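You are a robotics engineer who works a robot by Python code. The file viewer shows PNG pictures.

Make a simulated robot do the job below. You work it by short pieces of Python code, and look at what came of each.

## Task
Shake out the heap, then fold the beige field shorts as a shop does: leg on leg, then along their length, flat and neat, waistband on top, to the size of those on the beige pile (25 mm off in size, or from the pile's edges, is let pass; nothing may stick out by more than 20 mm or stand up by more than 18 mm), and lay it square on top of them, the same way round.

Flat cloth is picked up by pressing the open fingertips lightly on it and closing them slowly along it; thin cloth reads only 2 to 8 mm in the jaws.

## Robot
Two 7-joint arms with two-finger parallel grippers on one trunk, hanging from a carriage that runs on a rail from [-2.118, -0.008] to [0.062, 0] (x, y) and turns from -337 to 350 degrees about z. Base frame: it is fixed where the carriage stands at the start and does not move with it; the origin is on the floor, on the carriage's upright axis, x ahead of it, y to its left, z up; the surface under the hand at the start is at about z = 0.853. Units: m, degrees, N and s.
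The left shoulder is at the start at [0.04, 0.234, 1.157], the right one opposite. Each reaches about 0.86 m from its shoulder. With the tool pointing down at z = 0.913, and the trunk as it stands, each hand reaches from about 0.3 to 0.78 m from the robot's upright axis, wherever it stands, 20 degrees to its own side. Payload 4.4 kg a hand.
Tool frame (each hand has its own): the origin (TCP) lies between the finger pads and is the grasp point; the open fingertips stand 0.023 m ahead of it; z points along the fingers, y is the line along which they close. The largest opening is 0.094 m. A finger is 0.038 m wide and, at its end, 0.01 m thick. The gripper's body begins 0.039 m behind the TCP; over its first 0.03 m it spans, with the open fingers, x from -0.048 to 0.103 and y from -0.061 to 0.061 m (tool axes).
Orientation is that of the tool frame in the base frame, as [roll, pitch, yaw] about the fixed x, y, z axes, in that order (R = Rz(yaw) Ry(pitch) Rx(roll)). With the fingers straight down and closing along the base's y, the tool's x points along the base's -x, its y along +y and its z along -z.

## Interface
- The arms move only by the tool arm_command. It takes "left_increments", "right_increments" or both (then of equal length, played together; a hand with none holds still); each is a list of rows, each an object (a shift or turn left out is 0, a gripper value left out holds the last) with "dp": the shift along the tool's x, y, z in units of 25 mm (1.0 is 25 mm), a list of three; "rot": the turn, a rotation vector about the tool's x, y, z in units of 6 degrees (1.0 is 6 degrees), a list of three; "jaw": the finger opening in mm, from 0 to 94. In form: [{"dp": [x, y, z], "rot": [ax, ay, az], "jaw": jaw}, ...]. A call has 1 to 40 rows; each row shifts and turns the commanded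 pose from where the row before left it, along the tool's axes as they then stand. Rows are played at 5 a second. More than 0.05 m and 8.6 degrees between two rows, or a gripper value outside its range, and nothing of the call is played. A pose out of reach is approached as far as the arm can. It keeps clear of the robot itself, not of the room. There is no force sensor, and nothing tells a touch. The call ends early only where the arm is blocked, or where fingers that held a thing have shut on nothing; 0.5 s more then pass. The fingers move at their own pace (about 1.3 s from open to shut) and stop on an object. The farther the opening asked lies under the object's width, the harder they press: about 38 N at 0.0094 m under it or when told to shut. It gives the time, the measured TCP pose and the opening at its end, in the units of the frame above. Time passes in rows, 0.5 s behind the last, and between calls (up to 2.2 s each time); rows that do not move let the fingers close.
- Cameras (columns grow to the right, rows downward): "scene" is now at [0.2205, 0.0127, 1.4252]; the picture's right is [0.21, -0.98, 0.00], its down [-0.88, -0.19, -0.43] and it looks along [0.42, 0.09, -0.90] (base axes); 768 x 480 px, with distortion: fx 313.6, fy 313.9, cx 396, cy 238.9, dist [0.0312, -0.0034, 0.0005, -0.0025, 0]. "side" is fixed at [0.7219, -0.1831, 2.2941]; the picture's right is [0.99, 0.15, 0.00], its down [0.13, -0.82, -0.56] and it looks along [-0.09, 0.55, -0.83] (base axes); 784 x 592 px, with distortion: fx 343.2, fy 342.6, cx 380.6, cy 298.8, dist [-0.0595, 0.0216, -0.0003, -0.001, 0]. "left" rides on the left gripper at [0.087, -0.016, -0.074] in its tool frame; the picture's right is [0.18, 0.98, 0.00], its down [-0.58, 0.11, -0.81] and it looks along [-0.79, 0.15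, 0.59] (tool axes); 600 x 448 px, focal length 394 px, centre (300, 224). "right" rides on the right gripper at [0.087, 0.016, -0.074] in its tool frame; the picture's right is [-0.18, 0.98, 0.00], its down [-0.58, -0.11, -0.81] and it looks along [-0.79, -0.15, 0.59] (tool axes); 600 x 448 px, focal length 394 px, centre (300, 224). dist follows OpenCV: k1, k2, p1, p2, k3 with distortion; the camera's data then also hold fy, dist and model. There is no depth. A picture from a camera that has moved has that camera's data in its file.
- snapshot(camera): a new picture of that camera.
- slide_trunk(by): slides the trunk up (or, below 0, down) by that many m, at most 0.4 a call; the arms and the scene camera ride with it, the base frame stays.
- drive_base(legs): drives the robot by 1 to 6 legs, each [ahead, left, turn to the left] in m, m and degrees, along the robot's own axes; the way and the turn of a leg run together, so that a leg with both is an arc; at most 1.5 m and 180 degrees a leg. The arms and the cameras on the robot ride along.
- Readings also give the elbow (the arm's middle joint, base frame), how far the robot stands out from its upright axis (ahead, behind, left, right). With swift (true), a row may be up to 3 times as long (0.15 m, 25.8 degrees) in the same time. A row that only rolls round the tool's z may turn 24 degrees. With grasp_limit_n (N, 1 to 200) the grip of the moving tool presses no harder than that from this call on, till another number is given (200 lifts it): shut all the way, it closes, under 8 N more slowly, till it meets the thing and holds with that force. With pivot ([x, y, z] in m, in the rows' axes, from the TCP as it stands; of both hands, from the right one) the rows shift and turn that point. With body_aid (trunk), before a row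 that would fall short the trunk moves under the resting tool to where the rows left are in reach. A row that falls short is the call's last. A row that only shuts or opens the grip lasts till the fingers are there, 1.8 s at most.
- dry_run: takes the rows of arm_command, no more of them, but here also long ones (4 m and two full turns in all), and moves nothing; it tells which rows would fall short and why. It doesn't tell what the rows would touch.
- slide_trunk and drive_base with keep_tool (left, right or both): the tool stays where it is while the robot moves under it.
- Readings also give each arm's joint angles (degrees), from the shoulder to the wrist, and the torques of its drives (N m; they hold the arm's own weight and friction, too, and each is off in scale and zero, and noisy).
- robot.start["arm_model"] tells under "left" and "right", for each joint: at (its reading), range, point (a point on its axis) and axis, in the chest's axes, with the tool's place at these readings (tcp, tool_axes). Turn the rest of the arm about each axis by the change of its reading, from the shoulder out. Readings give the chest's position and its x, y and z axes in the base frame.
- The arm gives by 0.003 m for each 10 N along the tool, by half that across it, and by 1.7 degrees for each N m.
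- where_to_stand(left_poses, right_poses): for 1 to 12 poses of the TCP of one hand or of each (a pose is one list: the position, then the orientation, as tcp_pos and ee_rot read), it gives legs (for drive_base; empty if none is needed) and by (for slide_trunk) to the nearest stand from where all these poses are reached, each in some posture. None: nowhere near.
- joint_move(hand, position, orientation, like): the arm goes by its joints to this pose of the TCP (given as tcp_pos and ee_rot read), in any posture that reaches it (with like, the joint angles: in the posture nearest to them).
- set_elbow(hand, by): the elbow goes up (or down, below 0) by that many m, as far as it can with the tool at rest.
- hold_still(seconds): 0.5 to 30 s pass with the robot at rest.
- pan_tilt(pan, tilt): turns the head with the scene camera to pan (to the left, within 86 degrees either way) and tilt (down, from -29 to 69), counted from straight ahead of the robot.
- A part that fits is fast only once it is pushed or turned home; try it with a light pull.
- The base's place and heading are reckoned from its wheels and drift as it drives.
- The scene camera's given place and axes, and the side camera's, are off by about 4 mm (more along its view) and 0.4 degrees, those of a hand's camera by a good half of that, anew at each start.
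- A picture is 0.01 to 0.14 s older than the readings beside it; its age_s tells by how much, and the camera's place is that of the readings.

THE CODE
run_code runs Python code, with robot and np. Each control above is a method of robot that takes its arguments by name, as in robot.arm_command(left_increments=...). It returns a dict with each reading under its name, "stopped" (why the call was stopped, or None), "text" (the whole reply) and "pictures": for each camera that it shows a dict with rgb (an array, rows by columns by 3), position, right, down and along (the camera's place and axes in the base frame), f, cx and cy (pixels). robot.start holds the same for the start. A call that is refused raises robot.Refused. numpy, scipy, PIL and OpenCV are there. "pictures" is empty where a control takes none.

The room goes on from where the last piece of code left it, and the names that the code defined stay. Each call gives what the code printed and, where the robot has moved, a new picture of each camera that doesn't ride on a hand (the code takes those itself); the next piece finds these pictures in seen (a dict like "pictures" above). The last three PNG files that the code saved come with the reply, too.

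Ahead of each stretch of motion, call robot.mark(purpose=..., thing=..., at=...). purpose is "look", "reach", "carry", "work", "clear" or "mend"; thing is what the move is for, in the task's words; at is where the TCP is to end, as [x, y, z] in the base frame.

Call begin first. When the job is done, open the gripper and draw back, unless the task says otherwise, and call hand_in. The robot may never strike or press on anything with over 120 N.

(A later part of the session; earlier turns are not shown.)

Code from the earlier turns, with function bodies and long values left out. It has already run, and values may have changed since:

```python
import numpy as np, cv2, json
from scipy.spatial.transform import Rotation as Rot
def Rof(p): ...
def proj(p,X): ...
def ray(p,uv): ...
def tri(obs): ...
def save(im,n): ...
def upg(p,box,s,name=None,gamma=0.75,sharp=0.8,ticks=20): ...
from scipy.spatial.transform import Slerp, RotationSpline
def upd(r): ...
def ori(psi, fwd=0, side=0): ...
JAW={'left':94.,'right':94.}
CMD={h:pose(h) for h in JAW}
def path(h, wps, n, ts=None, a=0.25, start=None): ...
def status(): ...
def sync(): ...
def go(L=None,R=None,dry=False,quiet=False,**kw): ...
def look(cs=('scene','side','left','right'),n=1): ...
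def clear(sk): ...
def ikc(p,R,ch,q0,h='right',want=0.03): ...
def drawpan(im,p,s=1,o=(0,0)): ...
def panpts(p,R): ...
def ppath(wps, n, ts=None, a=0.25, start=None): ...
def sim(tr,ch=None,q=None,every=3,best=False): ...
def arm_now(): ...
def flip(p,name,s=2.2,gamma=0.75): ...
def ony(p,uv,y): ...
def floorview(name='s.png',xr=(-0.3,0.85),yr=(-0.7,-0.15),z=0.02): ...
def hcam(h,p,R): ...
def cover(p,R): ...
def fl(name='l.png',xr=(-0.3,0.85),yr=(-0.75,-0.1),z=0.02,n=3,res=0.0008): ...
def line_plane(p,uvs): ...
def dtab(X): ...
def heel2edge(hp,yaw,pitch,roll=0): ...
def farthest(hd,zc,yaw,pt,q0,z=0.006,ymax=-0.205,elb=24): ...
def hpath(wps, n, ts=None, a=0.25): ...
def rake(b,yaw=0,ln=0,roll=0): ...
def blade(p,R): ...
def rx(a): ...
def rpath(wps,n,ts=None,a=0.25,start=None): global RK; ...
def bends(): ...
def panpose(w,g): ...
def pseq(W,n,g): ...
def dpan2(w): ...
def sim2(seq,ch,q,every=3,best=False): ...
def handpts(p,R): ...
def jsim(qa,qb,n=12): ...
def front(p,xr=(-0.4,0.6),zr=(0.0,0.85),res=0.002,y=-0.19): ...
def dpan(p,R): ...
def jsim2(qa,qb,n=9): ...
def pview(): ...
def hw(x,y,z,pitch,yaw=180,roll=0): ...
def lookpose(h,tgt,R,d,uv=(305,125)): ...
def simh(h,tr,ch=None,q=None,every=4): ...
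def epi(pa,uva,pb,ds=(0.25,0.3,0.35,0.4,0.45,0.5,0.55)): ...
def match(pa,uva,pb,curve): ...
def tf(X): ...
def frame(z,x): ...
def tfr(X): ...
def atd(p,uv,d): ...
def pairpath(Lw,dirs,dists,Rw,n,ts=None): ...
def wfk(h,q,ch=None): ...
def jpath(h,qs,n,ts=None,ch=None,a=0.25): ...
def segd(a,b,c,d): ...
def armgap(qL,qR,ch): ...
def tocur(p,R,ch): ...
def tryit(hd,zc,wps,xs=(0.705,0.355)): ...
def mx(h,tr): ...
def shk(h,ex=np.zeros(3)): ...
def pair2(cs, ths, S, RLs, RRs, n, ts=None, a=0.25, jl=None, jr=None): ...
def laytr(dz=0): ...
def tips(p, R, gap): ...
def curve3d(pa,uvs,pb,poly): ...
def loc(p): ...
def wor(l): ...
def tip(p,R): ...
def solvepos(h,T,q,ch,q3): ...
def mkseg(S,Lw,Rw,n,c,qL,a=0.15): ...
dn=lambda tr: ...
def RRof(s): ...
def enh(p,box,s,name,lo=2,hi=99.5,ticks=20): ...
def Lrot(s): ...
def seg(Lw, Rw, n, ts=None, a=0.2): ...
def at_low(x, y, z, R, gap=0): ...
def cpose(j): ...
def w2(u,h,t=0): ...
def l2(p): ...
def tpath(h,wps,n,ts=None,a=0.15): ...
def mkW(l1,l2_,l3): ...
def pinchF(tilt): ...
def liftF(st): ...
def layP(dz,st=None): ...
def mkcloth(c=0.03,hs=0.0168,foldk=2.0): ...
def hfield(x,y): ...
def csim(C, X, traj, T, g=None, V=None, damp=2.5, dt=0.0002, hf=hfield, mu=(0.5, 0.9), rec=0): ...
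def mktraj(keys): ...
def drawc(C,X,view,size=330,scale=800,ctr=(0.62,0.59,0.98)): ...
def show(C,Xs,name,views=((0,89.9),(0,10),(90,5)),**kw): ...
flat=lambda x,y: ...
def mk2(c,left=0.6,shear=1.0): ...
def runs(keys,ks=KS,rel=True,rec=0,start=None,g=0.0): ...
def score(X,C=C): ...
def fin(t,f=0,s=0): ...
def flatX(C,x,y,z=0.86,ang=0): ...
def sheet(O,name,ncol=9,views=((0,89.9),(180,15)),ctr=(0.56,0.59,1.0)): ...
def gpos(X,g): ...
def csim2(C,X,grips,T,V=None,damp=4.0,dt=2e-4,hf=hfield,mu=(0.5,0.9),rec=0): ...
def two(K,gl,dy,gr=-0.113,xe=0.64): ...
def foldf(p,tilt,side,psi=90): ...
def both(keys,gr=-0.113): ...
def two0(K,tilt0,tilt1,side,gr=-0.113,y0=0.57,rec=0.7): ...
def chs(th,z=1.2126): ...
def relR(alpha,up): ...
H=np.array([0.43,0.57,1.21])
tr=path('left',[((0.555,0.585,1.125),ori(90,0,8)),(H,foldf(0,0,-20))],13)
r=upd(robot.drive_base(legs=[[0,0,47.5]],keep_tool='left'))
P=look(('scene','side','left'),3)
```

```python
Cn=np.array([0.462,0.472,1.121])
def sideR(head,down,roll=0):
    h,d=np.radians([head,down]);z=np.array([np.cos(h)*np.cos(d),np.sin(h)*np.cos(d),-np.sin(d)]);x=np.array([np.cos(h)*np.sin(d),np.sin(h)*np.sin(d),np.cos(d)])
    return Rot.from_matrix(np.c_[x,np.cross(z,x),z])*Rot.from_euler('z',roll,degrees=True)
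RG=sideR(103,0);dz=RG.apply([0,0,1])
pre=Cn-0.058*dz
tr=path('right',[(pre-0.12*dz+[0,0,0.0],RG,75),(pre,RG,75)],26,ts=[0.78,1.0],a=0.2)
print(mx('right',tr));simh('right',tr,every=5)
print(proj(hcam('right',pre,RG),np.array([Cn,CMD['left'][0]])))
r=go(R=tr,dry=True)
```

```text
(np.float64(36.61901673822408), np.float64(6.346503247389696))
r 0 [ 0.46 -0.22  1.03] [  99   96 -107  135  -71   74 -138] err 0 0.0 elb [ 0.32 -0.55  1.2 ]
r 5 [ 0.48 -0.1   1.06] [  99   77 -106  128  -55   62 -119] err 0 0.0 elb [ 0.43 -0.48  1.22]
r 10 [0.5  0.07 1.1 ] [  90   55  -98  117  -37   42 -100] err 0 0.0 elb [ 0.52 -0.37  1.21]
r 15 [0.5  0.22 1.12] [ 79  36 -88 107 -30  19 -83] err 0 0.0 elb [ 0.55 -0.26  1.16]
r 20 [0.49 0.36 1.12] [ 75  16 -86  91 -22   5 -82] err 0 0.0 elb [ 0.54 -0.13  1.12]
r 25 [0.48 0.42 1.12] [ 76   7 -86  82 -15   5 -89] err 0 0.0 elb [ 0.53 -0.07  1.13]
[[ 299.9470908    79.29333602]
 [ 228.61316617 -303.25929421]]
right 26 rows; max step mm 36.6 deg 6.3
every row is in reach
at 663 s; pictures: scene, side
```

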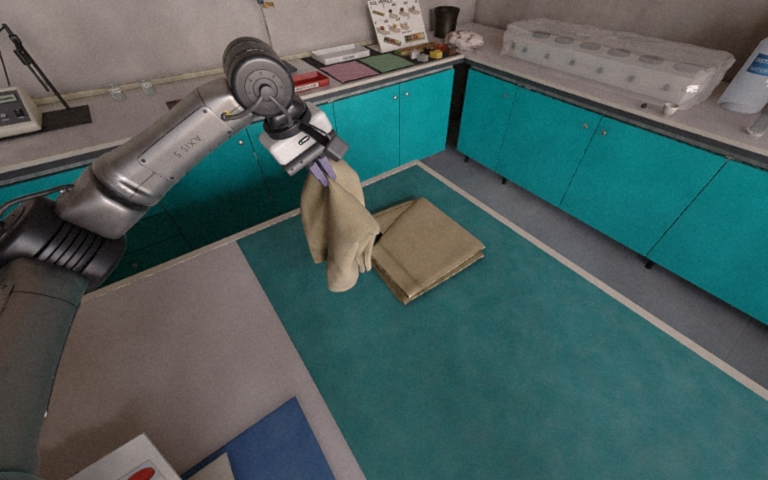

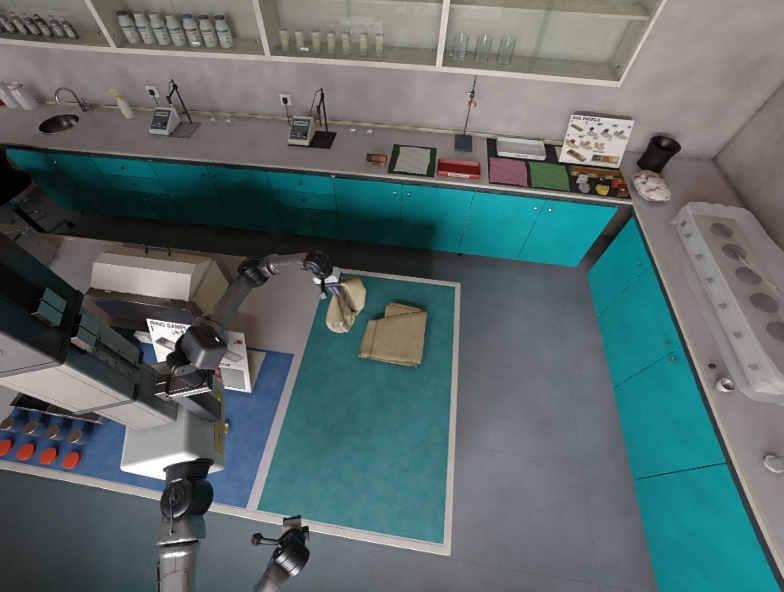

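```python
RG=sideR(110,0);dz=RG.apply([0,0,1]);pre=Cn-0.058*dz;G=Cn+0.012*dz
tr0=path('right',[(pre-0.10*dz,RG,75),(pre,RG,75)],24,ts=[0.8,1.0],a=0.2)
q=simh('right',tr0,every=6)
off=np.array([0.122,0,0.03])
pl,Rl=CMD['left']
seq=[(H+[0,0,-0.03],foldf(0,-35,-20),18),(H+[0,0,-0.05],foldf(0,-5,-20),22),((0.50,0.57,1.08),foldf(0,0,-15),22),((0.58,0.57,1.0),foldf(0,0,-15),25),((0.63,0.575,0.955),foldf(0,0,-20),25)]
sr=[(np.array(p)+R.apply(off),R*relR(a,1)) for p,R,a in seq]
tr=path('right',sr,40,start=(G,RG,0));simh('right',tr,q=q,every=3)
trL=[(pl,Rl,0)]*3+[(np.array(p),R,0) for p,R,a in seq]
trR=[(pre-0.1*dz,RG,75),(pre,RG,75),(G,RG,75)]+[(p,R,0) for p,R in sr]
r=go(L=trL,R=trR,dry=True)
```

```text
r 0 [ 0.46 -0.22  1.03] [  99   96 -107  135  -71   74 -138] err 0 0.0 elb [ 0.33 -0.55  1.2 ]
r 6 [ 0.5  -0.03  1.07] [  97   65 -104  122  -48   58 -113] err 0 0.0 elb [ 0.48 -0.43  1.23]
r 12 [0.51 0.18 1.11] [ 85  38 -92 103 -28  37 -95] err 0 0.0 elb [ 0.55 -0.27  1.18]
r 18 [0.51 0.36 1.12] [ 75  15 -84  84 -17  19 -87] err 0 0.0 elb [ 0.54 -0.12  1.12]
r 23 [0.48 0.42 1.12] [ 76   5 -85  76 -14  17 -90] err 0 0.0 elb [ 0.53 -0.06  1.13]
r 0 [0.46 0.48 1.12] [ 77  -6 -85  63 -14  18 -91] err 0 0.0 elb [0.49 0.   1.13]
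r 3 [0.46 0.48 1.14] [ 80  -5 -87  66 -23  16 -79] err 0 0.0 elb [0.5  0.   1.15]
r 6 [0.45 0.48 1.17] [ 90  -4 -93  70 -36  12 -56] err 0 0.0 elb [ 0.51 -0.    1.21]
r 9 [0.45 0.47 1.2 ] [ 103   -5 -100   73  -57   15  -25] err 0 0.0 elb [ 0.5  -0.    1.29]
r 12 [0.44 0.46 1.22] [ 113   -7 -105   72  -63   24  -10] err 0 0.0 elb [0.47 0.   1.35]
r 15 [0.44 0.46 1.23] [ 118  -11 -108   70  -65   36   -6] err 0 0.0 elb [0.45 0.02 1.38]
r 18 [0.44 0.45 1.22] [ 119  -11 -107   72  -74   40    2] err 0 0.0 elb [0.44 0.02 1.38]
r 21 [0.44 0.45 1.18] [ 113   -7 -110   83 -111   26   35] err 0 0.0 elb [0.47 0.   1.35]
r 24 [0.45 0.45 1.12] [ 103   -5 -111   86 -149   24   65] err 0 0.0 elb [ 0.5  -0.    1.29]
r 27 [0.51 0.45 1.05] [  92   -3 -110   76 -162   15   68] err 0 0.0 elb [ 0.51 -0.01  1.21]
r 30 [0.56 0.45 1.  ] [  86   -5 -113   62 -156    5   59] err 0 0.0 elb [ 0.5  -0.    1.18]
r 33 [0.6  0.45 0.96] [  83   -9 -121   46 -146   -6   52] err 0 0.0 elb [0.49 0.02 1.16]
r 36 [0.63 0.45 0.93] [  78  -14 -123   30 -158  -14   61] err 0 0.0 elb [0.46 0.04 1.12]
r 39 [0.64 0.45 0.93] [  75  -18 -126   19 -159  -20   64] err 0 0.0 elb [0.44 0.06 1.11]
left 8 rows; max step mm 113.1 deg 35.0
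right 8 rows; max step mm 557.1 deg 99.2
every row is in reach
at 663 s; pictures: scene, side
```

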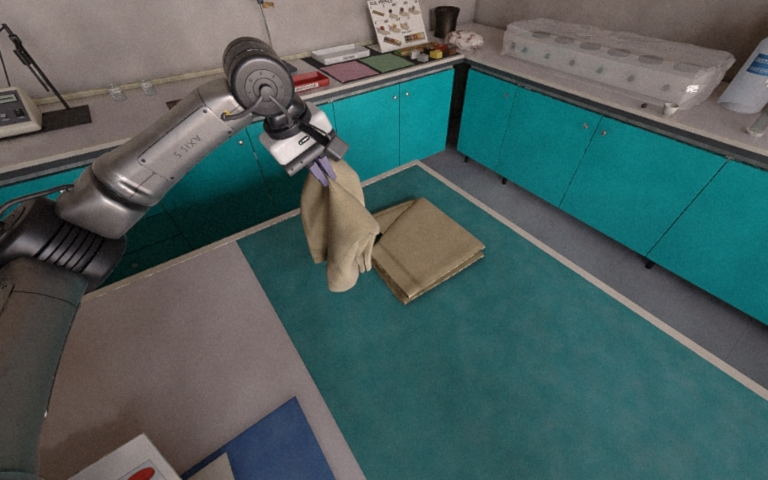

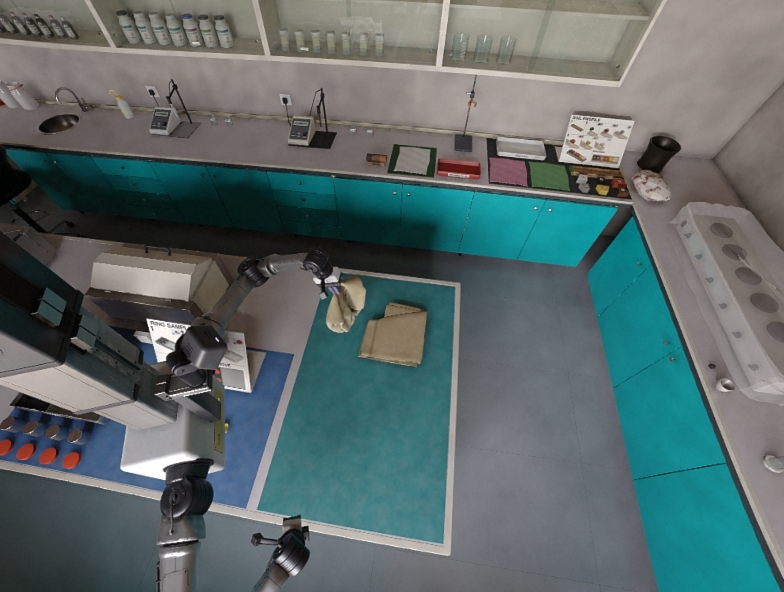

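```python
RG=sideR(108,2);dz=RG.apply([0,0,1]);pre=Cn-0.058*dz
tr0=path('right',[(pre-0.10*dz,RG,75),(pre,RG,75)],22,ts=[0.8,1.0],a=0.2)
print(mx('right',tr0))
robot.mark(purpose='reach',thing='beige field shorts: right corner of the fold',at=Cn.tolist())
go(R=tr0)
P=look(('scene','side','right'),2)
upg(P['scene'],(270,130,470,330),5,'s.png');upg(P['side'],(300,270,390,370),9,'d.png');upg(P['right'],(0,0,600,448),2,'l.png',ticks=50)
```

```text
(np.float64(45.918606964162265), np.float64(7.05518840462148))
left [0.4284 0.5718 1.2098] err [-0.4  0.  -0.1] mm 0.0 deg; grip 0.0052 q [84.5, 58.8, -57.4, 94.2, -94.9, 98.6, -79.6] tq [21.25, 2.66, 9.01, 1.19, 0.02, -0.69, 0.13] elbow [0.086, 0.599, 1.21]
right [0.4796 0.4173 1.1234] err [-0.3  0.4  0.4] mm 0.2 deg; grip 0.0741 q [78.5, 5.8, -87.4, 78.4, -16.5, 12.7, -85.1] tq [19.6, -3.01, 9.2, 2.95, 0.13, 0.17, -0.22] elbow [0.529, -0.063, 1.14]
t 668.4 chest [0.0589, 0.0001, 1.214] [0.0563, 0.0013, 23.0] stopped None
at 668 s; pictures: scene, side, s.png, d.png, l.png
```

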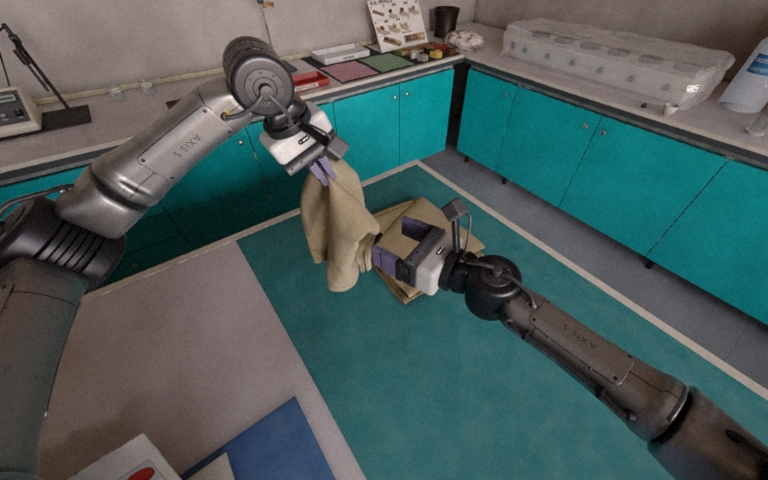

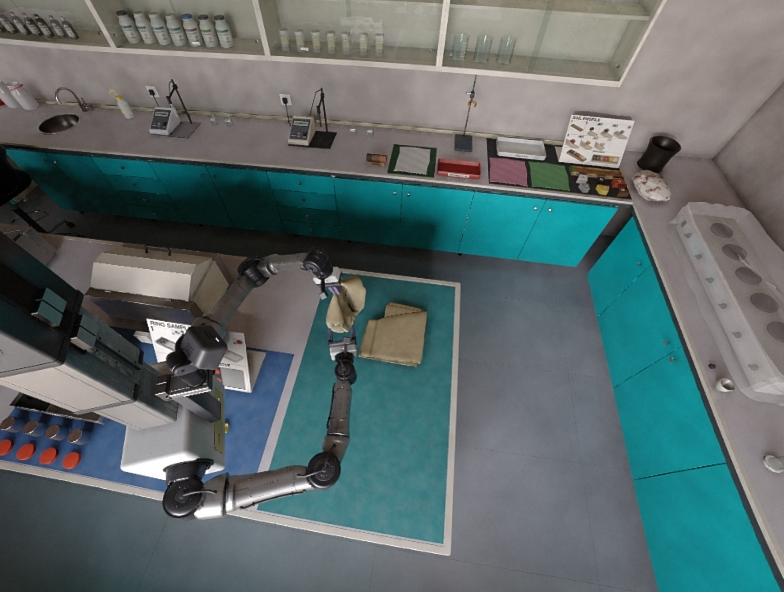

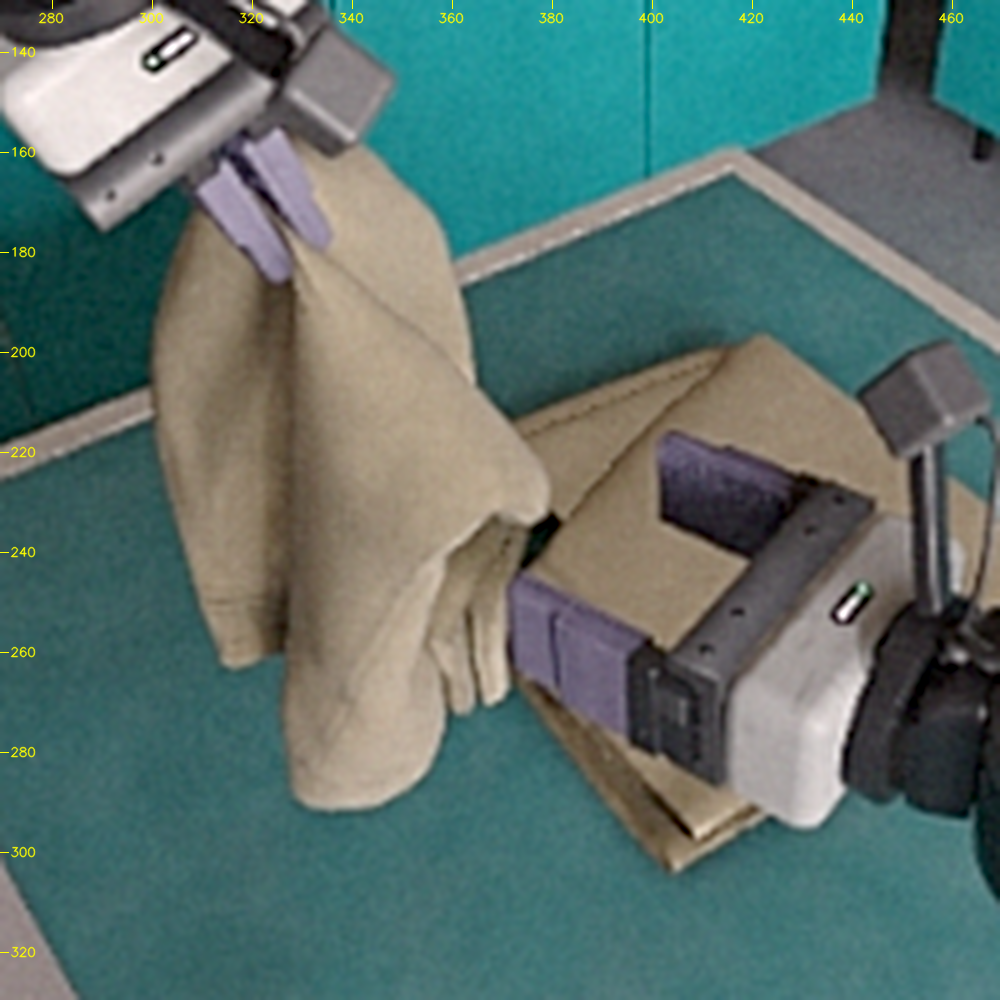

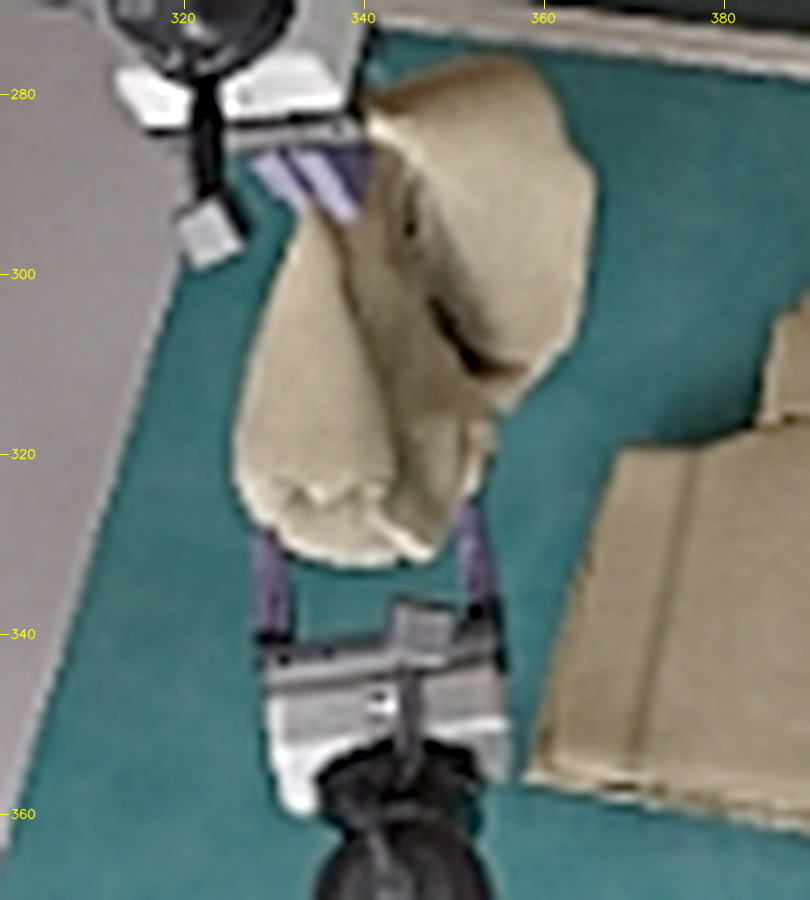

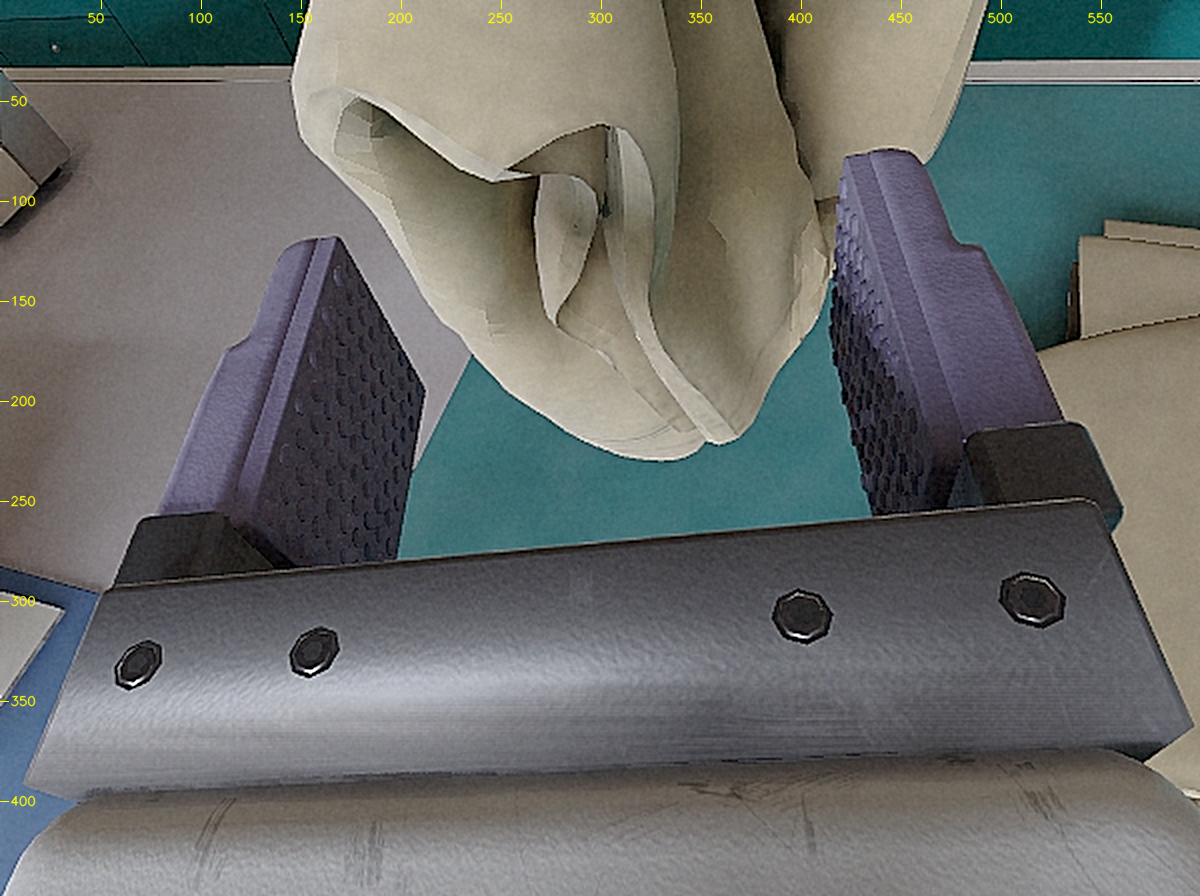

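```python
pr_=P['right'];ps_=P['scene']
im=upg(ps_,(335,200,400,285),13,None,ticks=10)
cols=[(255,0,0),(0,255,0),(0,128,255),(255,0,255),(0,255,255),(255,255,255)]
pts=[(305,62),(252,87),(175,45),(280,90),(278,160),(358,220)]
Rr=CMD['right'][1];pp=CMD['right'][0]
for uv,c in zip(pts,cols):
    v=ray(pr_,uv)[0]
    for d in np.arange(0.11,0.42,0.01):
        q=proj(ps_,pr_['position']+d*v)[0];a=(int((q[0]-335+.5)*13),int((q[1]-200+.5)*13))
        cv2.circle(im,a,3,c,-1)
        if round(d*100)%2==0: cv2.putText(im,'%d'%round(d*100),(a[0]+4,a[1]),0,0.4,c,1)
save(im,'s.png')
upg(pr_,(130,0,430,240),4,'l.png',gamma=1.0)
```

```text
at 668 s; pictures: s.png, l.png
```

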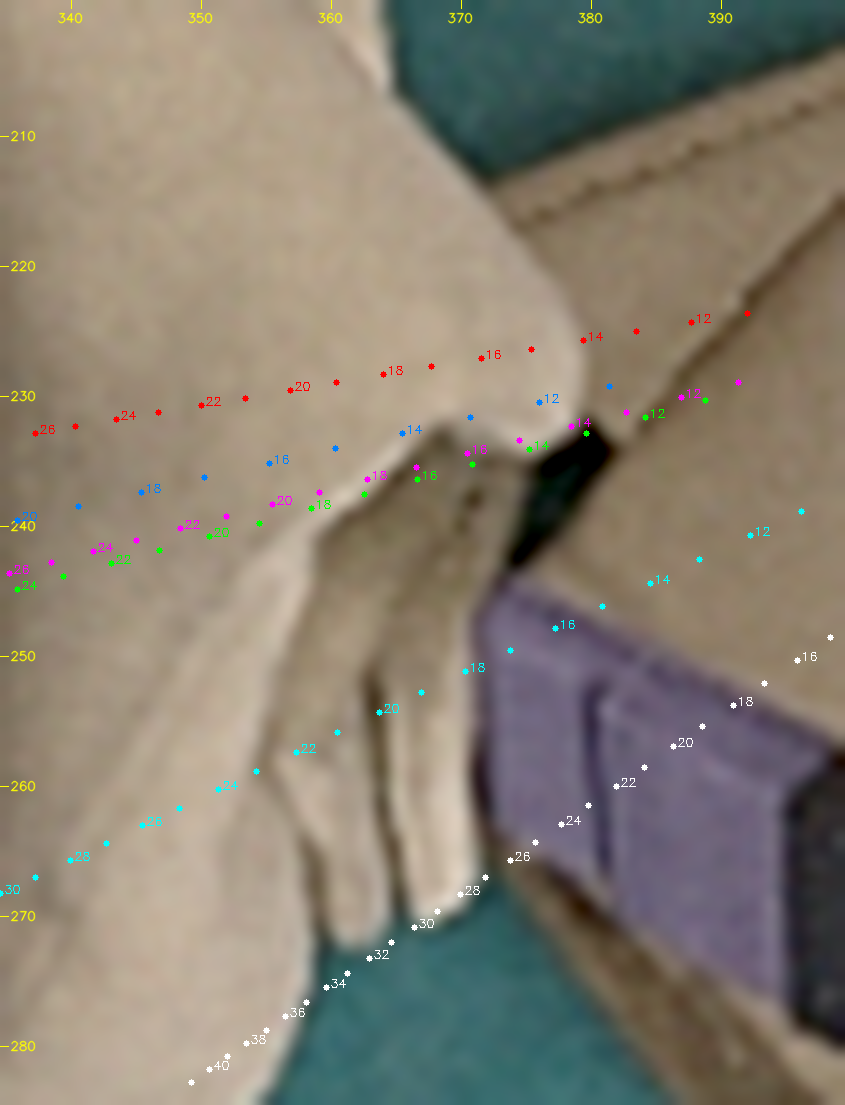

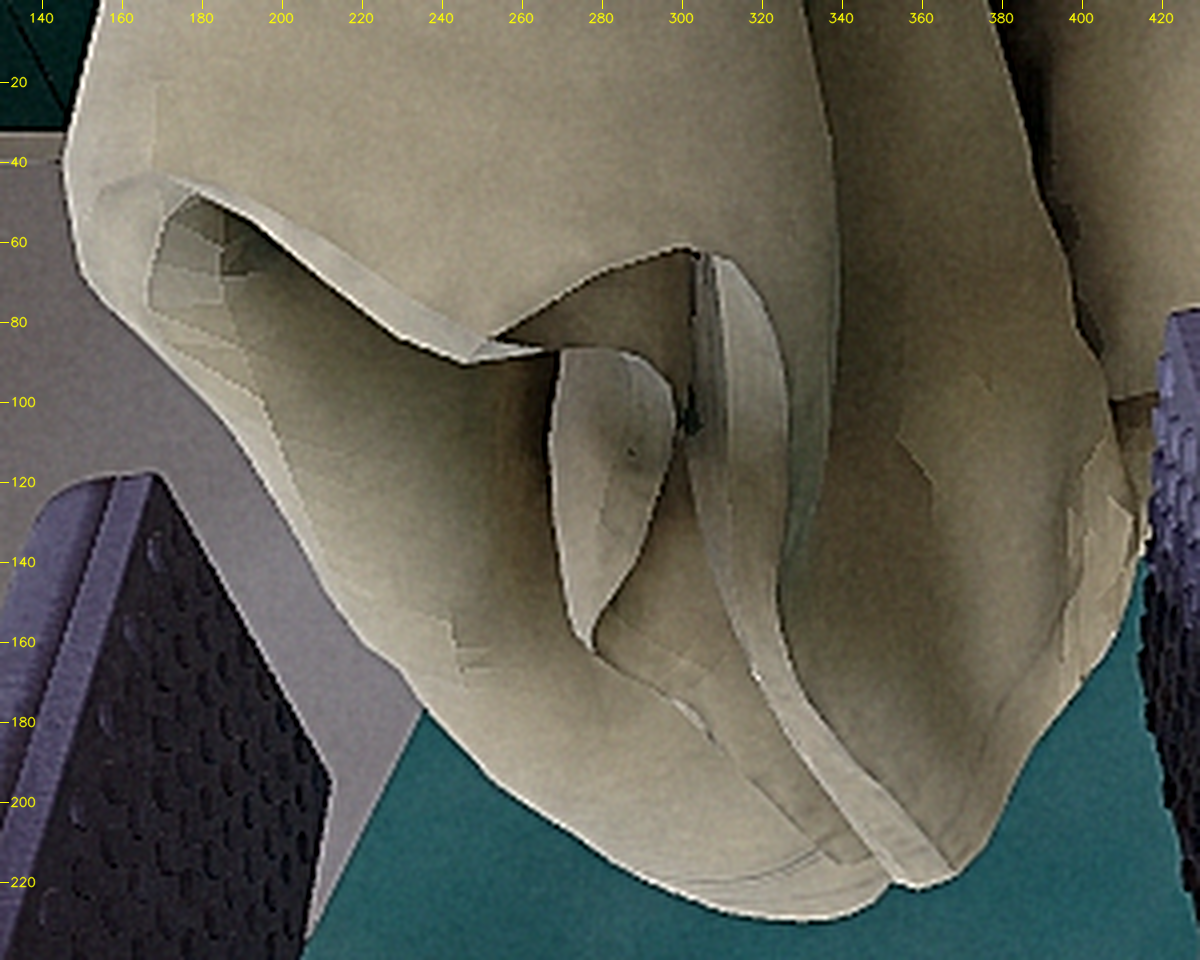

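```python
for uv,d in [((305,62),0.141),((252,87),0.14),((175,45),0.138),((150,60),0.155),((280,90),0.15),((278,160),0.225),((358,220),0.285),((335,40),0.15),((290,0),0.14)]:
    X=pr_['position']+d*ray(pr_,uv)[0];print(uv,np.round(X,3),np.round(Rr.inv().apply(X-pp),3),np.round(proj(P['side'],X)[0],1),np.round(np.linalg.norm(X-tip(*CMD['left'])),3))
```

```text
(305, 62) [0.469 0.463 1.136] [0.015 0.004 0.047] [341.1 322. ] 0.125
(252, 87) [0.453 0.452 1.134] [ 0.013 -0.014  0.041] [336.6 324.1] 0.132
(175, 45) [0.434 0.448 1.152] [ 0.031 -0.034  0.042] [331.  322.1] 0.129
(150, 60) [0.417 0.452 1.144] [ 0.023 -0.049  0.052] [327.3 321.7] 0.129
(280, 90) [0.458 0.462 1.126] [ 0.004 -0.007  0.049] [338.5 323.3] 0.128
(278, 160) [0.43  0.489 1.055] [-0.065 -0.025  0.087] [335.  325.2] 0.157
(358, 220) [0.466 0.508 0.978] [-0.142  0.015  0.096] [346.  331.5] 0.222
(335, 40) [0.476 0.477 1.135] [0.014 0.014 0.058] [343.5 319.4] 0.116
(290, 0) [0.465 0.47  1.153] [0.032 0.002 0.054] [340.1 318.1] 0.111
at 668 s; pictures: none, as the robot has not moved
```

```python
box=(315,215,395,305);s=12
im=upg(ps_,box,s,None,ticks=10,gamma=1.0).astype(np.float32);im=np.clip((im-70)*2.0,0,255).astype(np.uint8)
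pts=[(168,75),(197,100),(212,145),(255,197),(300,218),(350,222)]
for uv,c in zip(pts,cols):
    v=ray(pr_,uv)[0]
    for d in np.arange(0.12,0.42,0.01):
        q=proj(ps_,pr_['position']+d*v)[0];a=(int((q[0]-box[0]+.5)*s),int((q[1]-box[1]+.5)*s))
        cv2.circle(im,a,3,c,-1)
        if round(d*100)%2==0: cv2.putText(im,'%d'%round(d*100),(a[0]+4,a[1]),0,0.4,c,1)
save(im,'s.png')
```

```text
at 668 s; pictures: s.png
```

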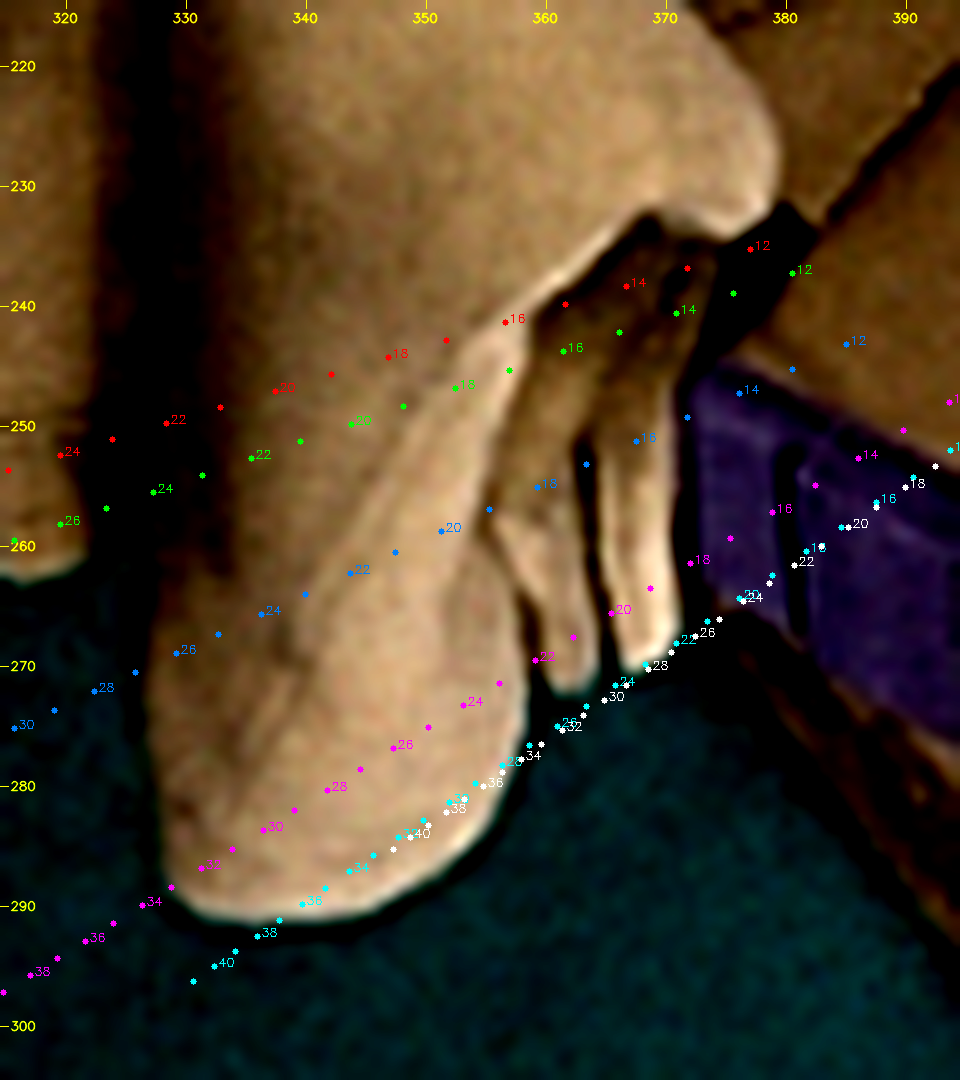

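```python
G=pp+Rr.apply([0.016,-0.018,0.056]);print(G)
tr=path('right',[(pp+Rr.apply([0.012,-0.018,0.012]),RG,88),(G,RG,88)],7,ts=[0.45,1.0],a=0.2)
tr+=[(G,RG,j) for j in (60,35,15)]+[(G,RG,0)]
robot.mark(purpose='reach',thing='beige field shorts: right corner of the fold',at=G.tolist())
go(R=tr)
P=look(('scene','side','right','left'),1)
upg(P['scene'],(270,130,470,330),5,'s.png');upg(P['side'],(300,270,390,370),9,'d.png');upg(P['right'],(0,0,600,448),2,'l.png',ticks=50)
```

```text
[0.44532609 0.4650678  1.13706005]
left [0.4285 0.5716 1.2098] err [-0.3 -0.2 -0.1] mm 0.1 deg; grip 0.0052 q [84.5, 58.8, -57.4, 94.2, -94.9, 98.6, -79.6] tq [20.71, 2.83, 8.58, 0.85, -0.09, -0.72, 0.13] elbow [0.086, 0.599, 1.21]
right [0.4452 0.4658 1.1374] err [-0.1  0.7  0.3] mm 0.2 deg; grip 0.008 q [80.3, -2.3, -88.1, 72.6, -16.9, 10.3, -83.1] tq [20.09, -2.38, 8.85, 2.85, 0.11, 0.17, -0.17] elbow [0.508, -0.015, 1.152]
t 673.7 chest [0.0589, 0.0001, 1.214] [0.0563, 0.0013, 23.0] stopped None
at 674 s; pictures: scene, side, s.png, d.png, l.png
```

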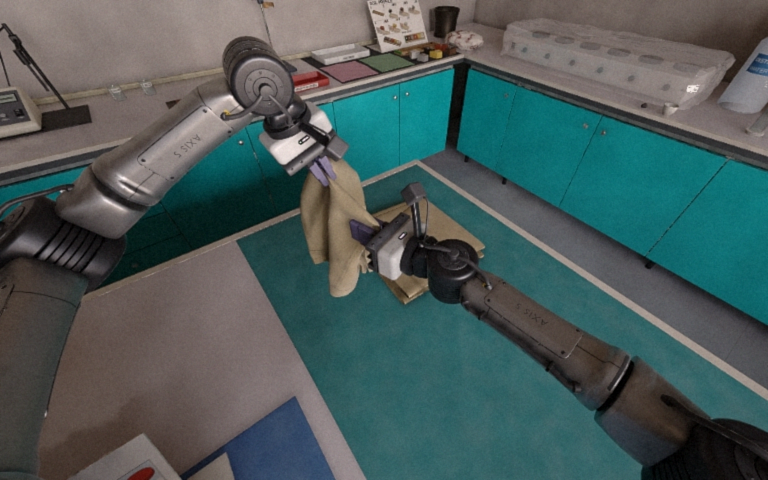

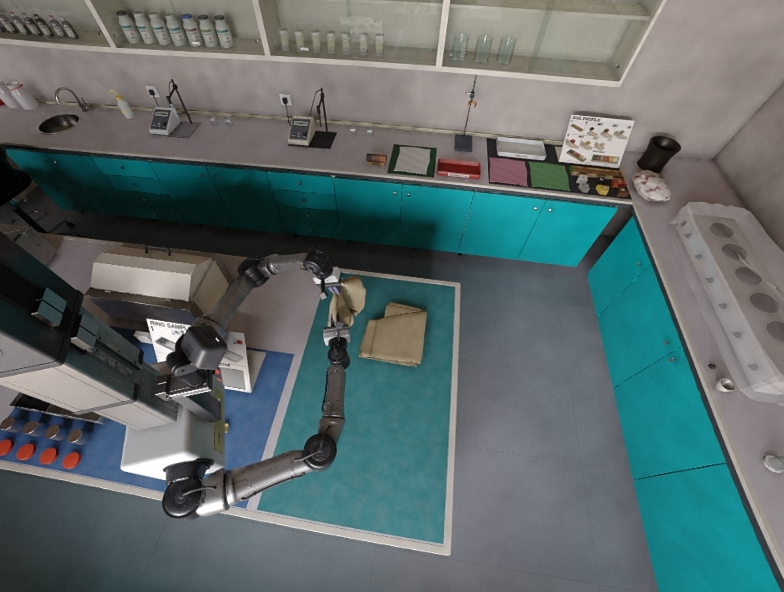

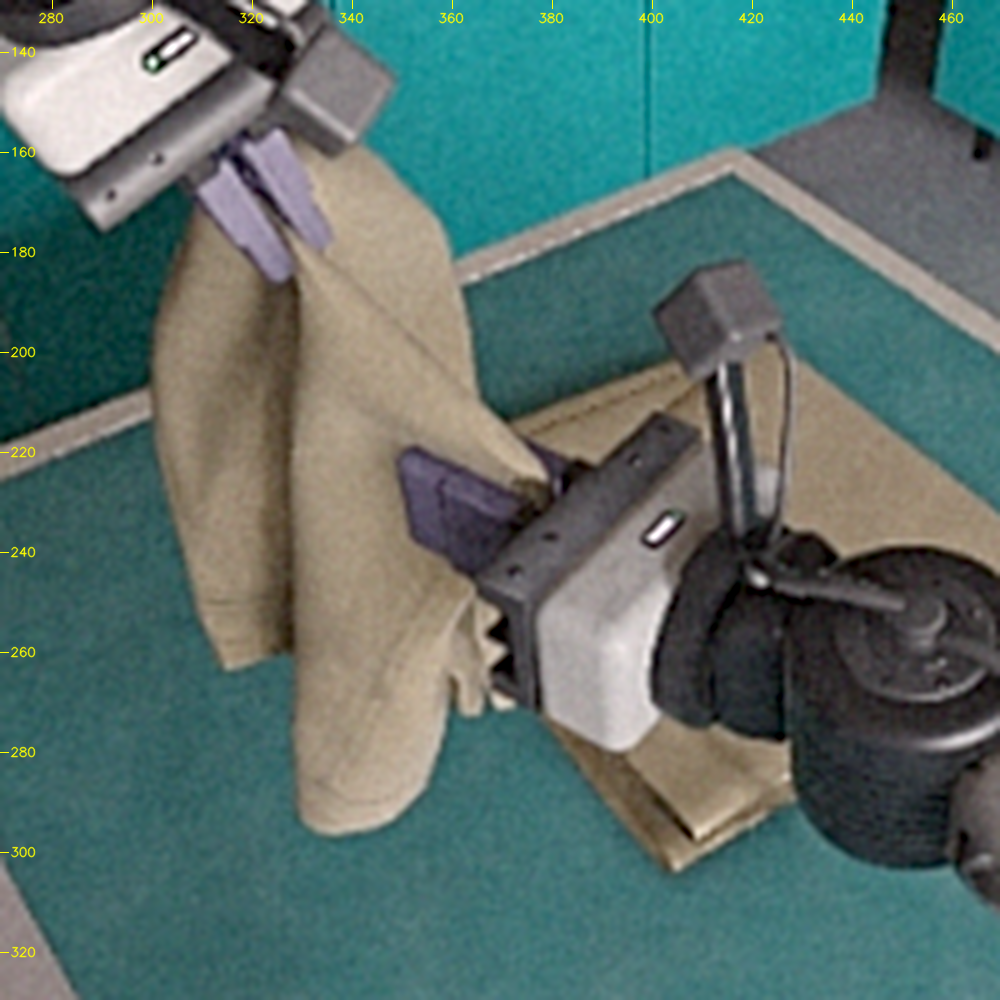

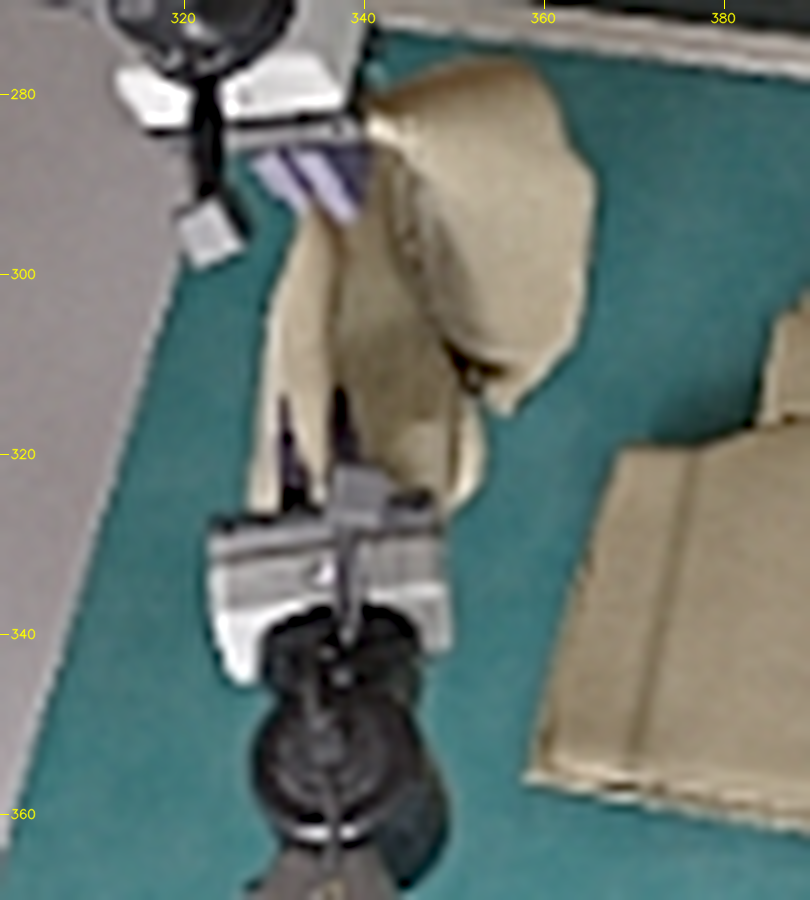

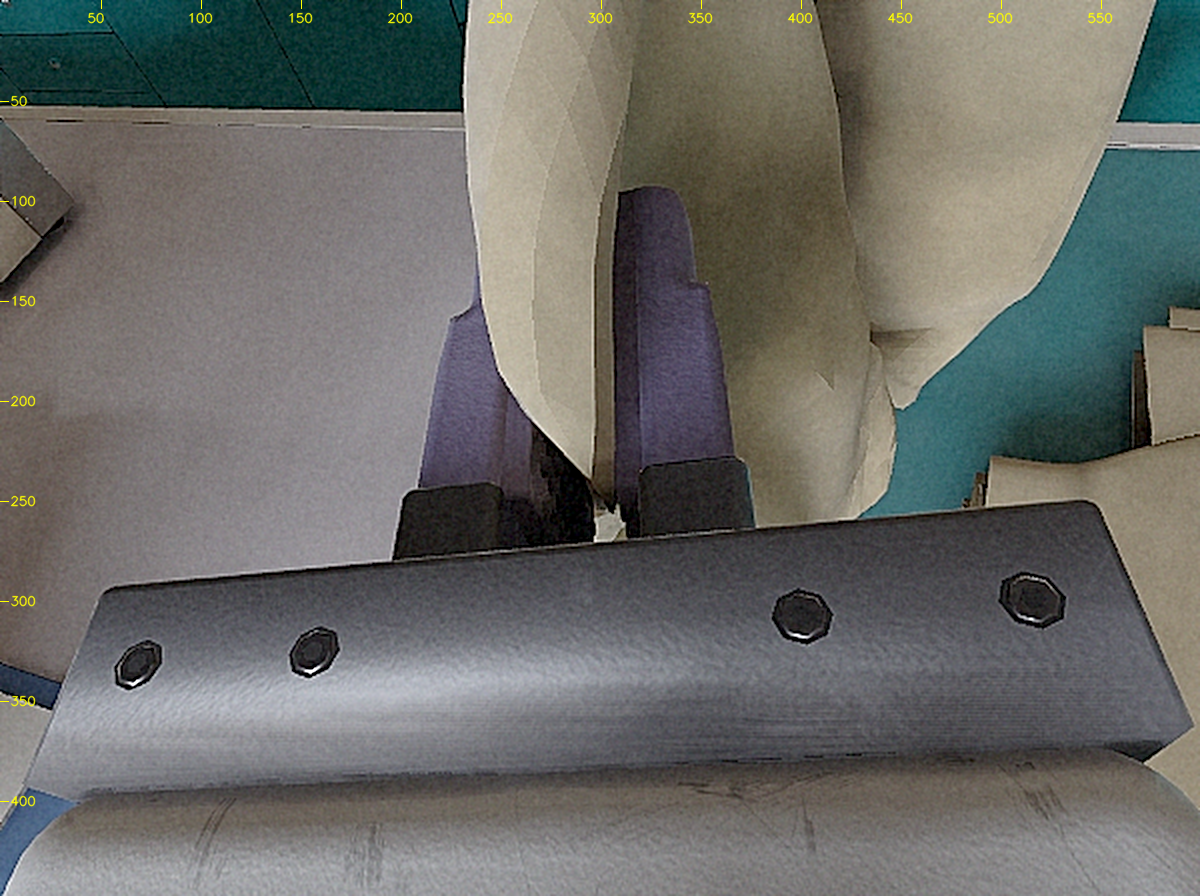

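```python
pl,Rl=CMD['left'];pr0,Rr0=CMD['right']
rel_p=Rl.inv().apply(pr0-pl);rel_R=Rl.inv()*Rr0;print(np.round(rel_p,3),np.round(rel_R.as_matrix(),2))
piv=np.array([0.019,0,0.015])
# swing the right hand about the left fingers' corner until the fold is straight and in the left fingers' plane
apex=rel_p+rel_R.apply([0.024,0,0.0]);d=apex-piv;print('apex',np.round(apex,3),np.linalg.norm(d))
tgt=np.array([1,0,-0.03]);tgt/=np.linalg.norm(tgt)
Sw=Rot.align_vectors([tgt],[d/np.linalg.norm(d)])[0];print(np.round(Sw.as_rotvec(degrees=True)))
RELp=piv+Sw.apply(rel_p-piv)-[0.002,0,0];RELR=Sw*rel_R;print(np.round(RELp,3),np.round(RELR.as_matrix(),2))
cR=RELp+RELR.apply([0.087,0.016,-0.074]);print('cams',np.round(cR,3),np.linalg.norm(cR-[0.087,-0.016,-0.074]))
```

```text
[0.107 0.009 0.074] [[-0.03 -0.31 -0.95]
 [-0.33 -0.9   0.3 ]
 [-0.94  0.32 -0.07]]
apex [0.106 0.001 0.051] 0.09429050011766033
[-0. 24. -1.]
[0.121 0.008 0.032] [[-0.43 -0.16 -0.89]
 [-0.33 -0.89  0.32]
 [-0.84  0.42  0.33]]
cams [ 0.148 -0.058 -0.058] 0.07555069607032681
at 674 s; pictures: none, as the robot has not moved
```

```python
RELp=np.array([0.120,0.0,0.031]);RELR=Rot.from_euler('z',-10,degrees=True)*relR(18,1)
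def duo(wps,n,ts=None,a=0.2,rel1=None,blend=0.6):
    trL=path('left',wps,n,ts=ts,a=a);pl,Rl=CMD['left'];p0=Rl.inv().apply(CMD['right'][0]-pl);R0_=Rl.inv()*CMD['right'][1]
    p1,R1=rel1 or (p0,R0_);sl=Slerp([0,1],Rot.concatenate([R0_,R1]));trR=[]
    for i,(p,R,j) in enumerate(trL):
        u=min(1,(i+1)/(n*blend));u=u*u*(3-2*u)
        trR.append((p+R.apply(p0*(1-u)+p1*u),R*sl(u),JAW['right']))
    return trL,trR
trL,trR=duo([(H+[0,0.01,-0.02],foldf(0,-38,-20))],15,rel1=(RELp,RELR))
print(mx('left',trL),mx('right',trR));simh('right',trR,every=3)
r=go(L=trL,R=trR,dry=True)
if 'every row' in r['text']:
    robot.mark(purpose='mend',thing='beige field shorts: let the curled wing hang out straight',at=trR[-1][0].tolist())
    go(L=trL,R=trR)
    P=look(('scene','side','right','left'),1)
    upg(P['scene'],(230,100,470,340),4.5,'s.png');upg(P['side'],(290,255,400,370),8,'d.png');upg(P['left'],(0,0,600,448),2,'l.png',ticks=50)
```

```text
(np.float64(1.7963891251311943), np.float64(3.1667049220591905)) (np.float64(12.69248429205811), np.float64(6.971451026350584))
r 0 [0.45 0.46 1.14] [ 82  -2 -90  73 -17   9 -82] err 0 0.0 elb [ 0.51 -0.02  1.16]
r 3 [0.44 0.45 1.17] [ 105   -3 -109   78  -10    4  -69] err 0 0.0 elb [ 0.5  -0.01  1.3 ]
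r 6 [0.44 0.45 1.2 ] [ 123  -11 -121   75  -29   15  -35] err 0 0.0 elb [0.44 0.01 1.4 ]
r 9 [0.44 0.46 1.22] [ 126  -15 -121   66  -30   32  -33] err 0 0.0 elb [0.41 0.03 1.41]
r 12 [0.44 0.47 1.24] [ 124  -20 -118   54  -33   49  -32] err 0 0.0 elb [0.4  0.05 1.39]
r 14 [0.44 0.47 1.24] [ 122  -20 -114   51  -38   54  -30] err 0 0.0 elb [0.4  0.06 1.38]
left 15 rows; max step mm 1.8 deg 3.2
right 15 rows; max step mm 12.7 deg 7.0
every row is in reach
left [0.4293 0.58   1.1916] err [-0.7  0.   1.6] mm 0.4 deg; grip 0.0052 q [75.0, 58.0, -48.8, 77.9, -65.7, 95.6, -81.3] tq [18.02, 6.31, 6.73, 1.94, -0.17, -0.66, 0.26] elbow [0.085, 0.597, 1.178]
right [0.4402 0.4682 1.24  ] err [-0.4  0.7 -0.9] mm 0.2 deg; grip 0.0078 q [112.3, -18.0, -95.7, 50.6, -63.4, 62.2, -21.9] tq [20.68, 4.49, 8.33, -3.84, 0.3, -0.32, -0.3] elbow [0.427, 0.059, 1.343]
t 678.8 chest [0.0589, -0.0, 1.2145] [0.0563, 0.0013, 23.0] stopped None
at 679 s; pictures: scene, side, s.png, d.png, l.png
```

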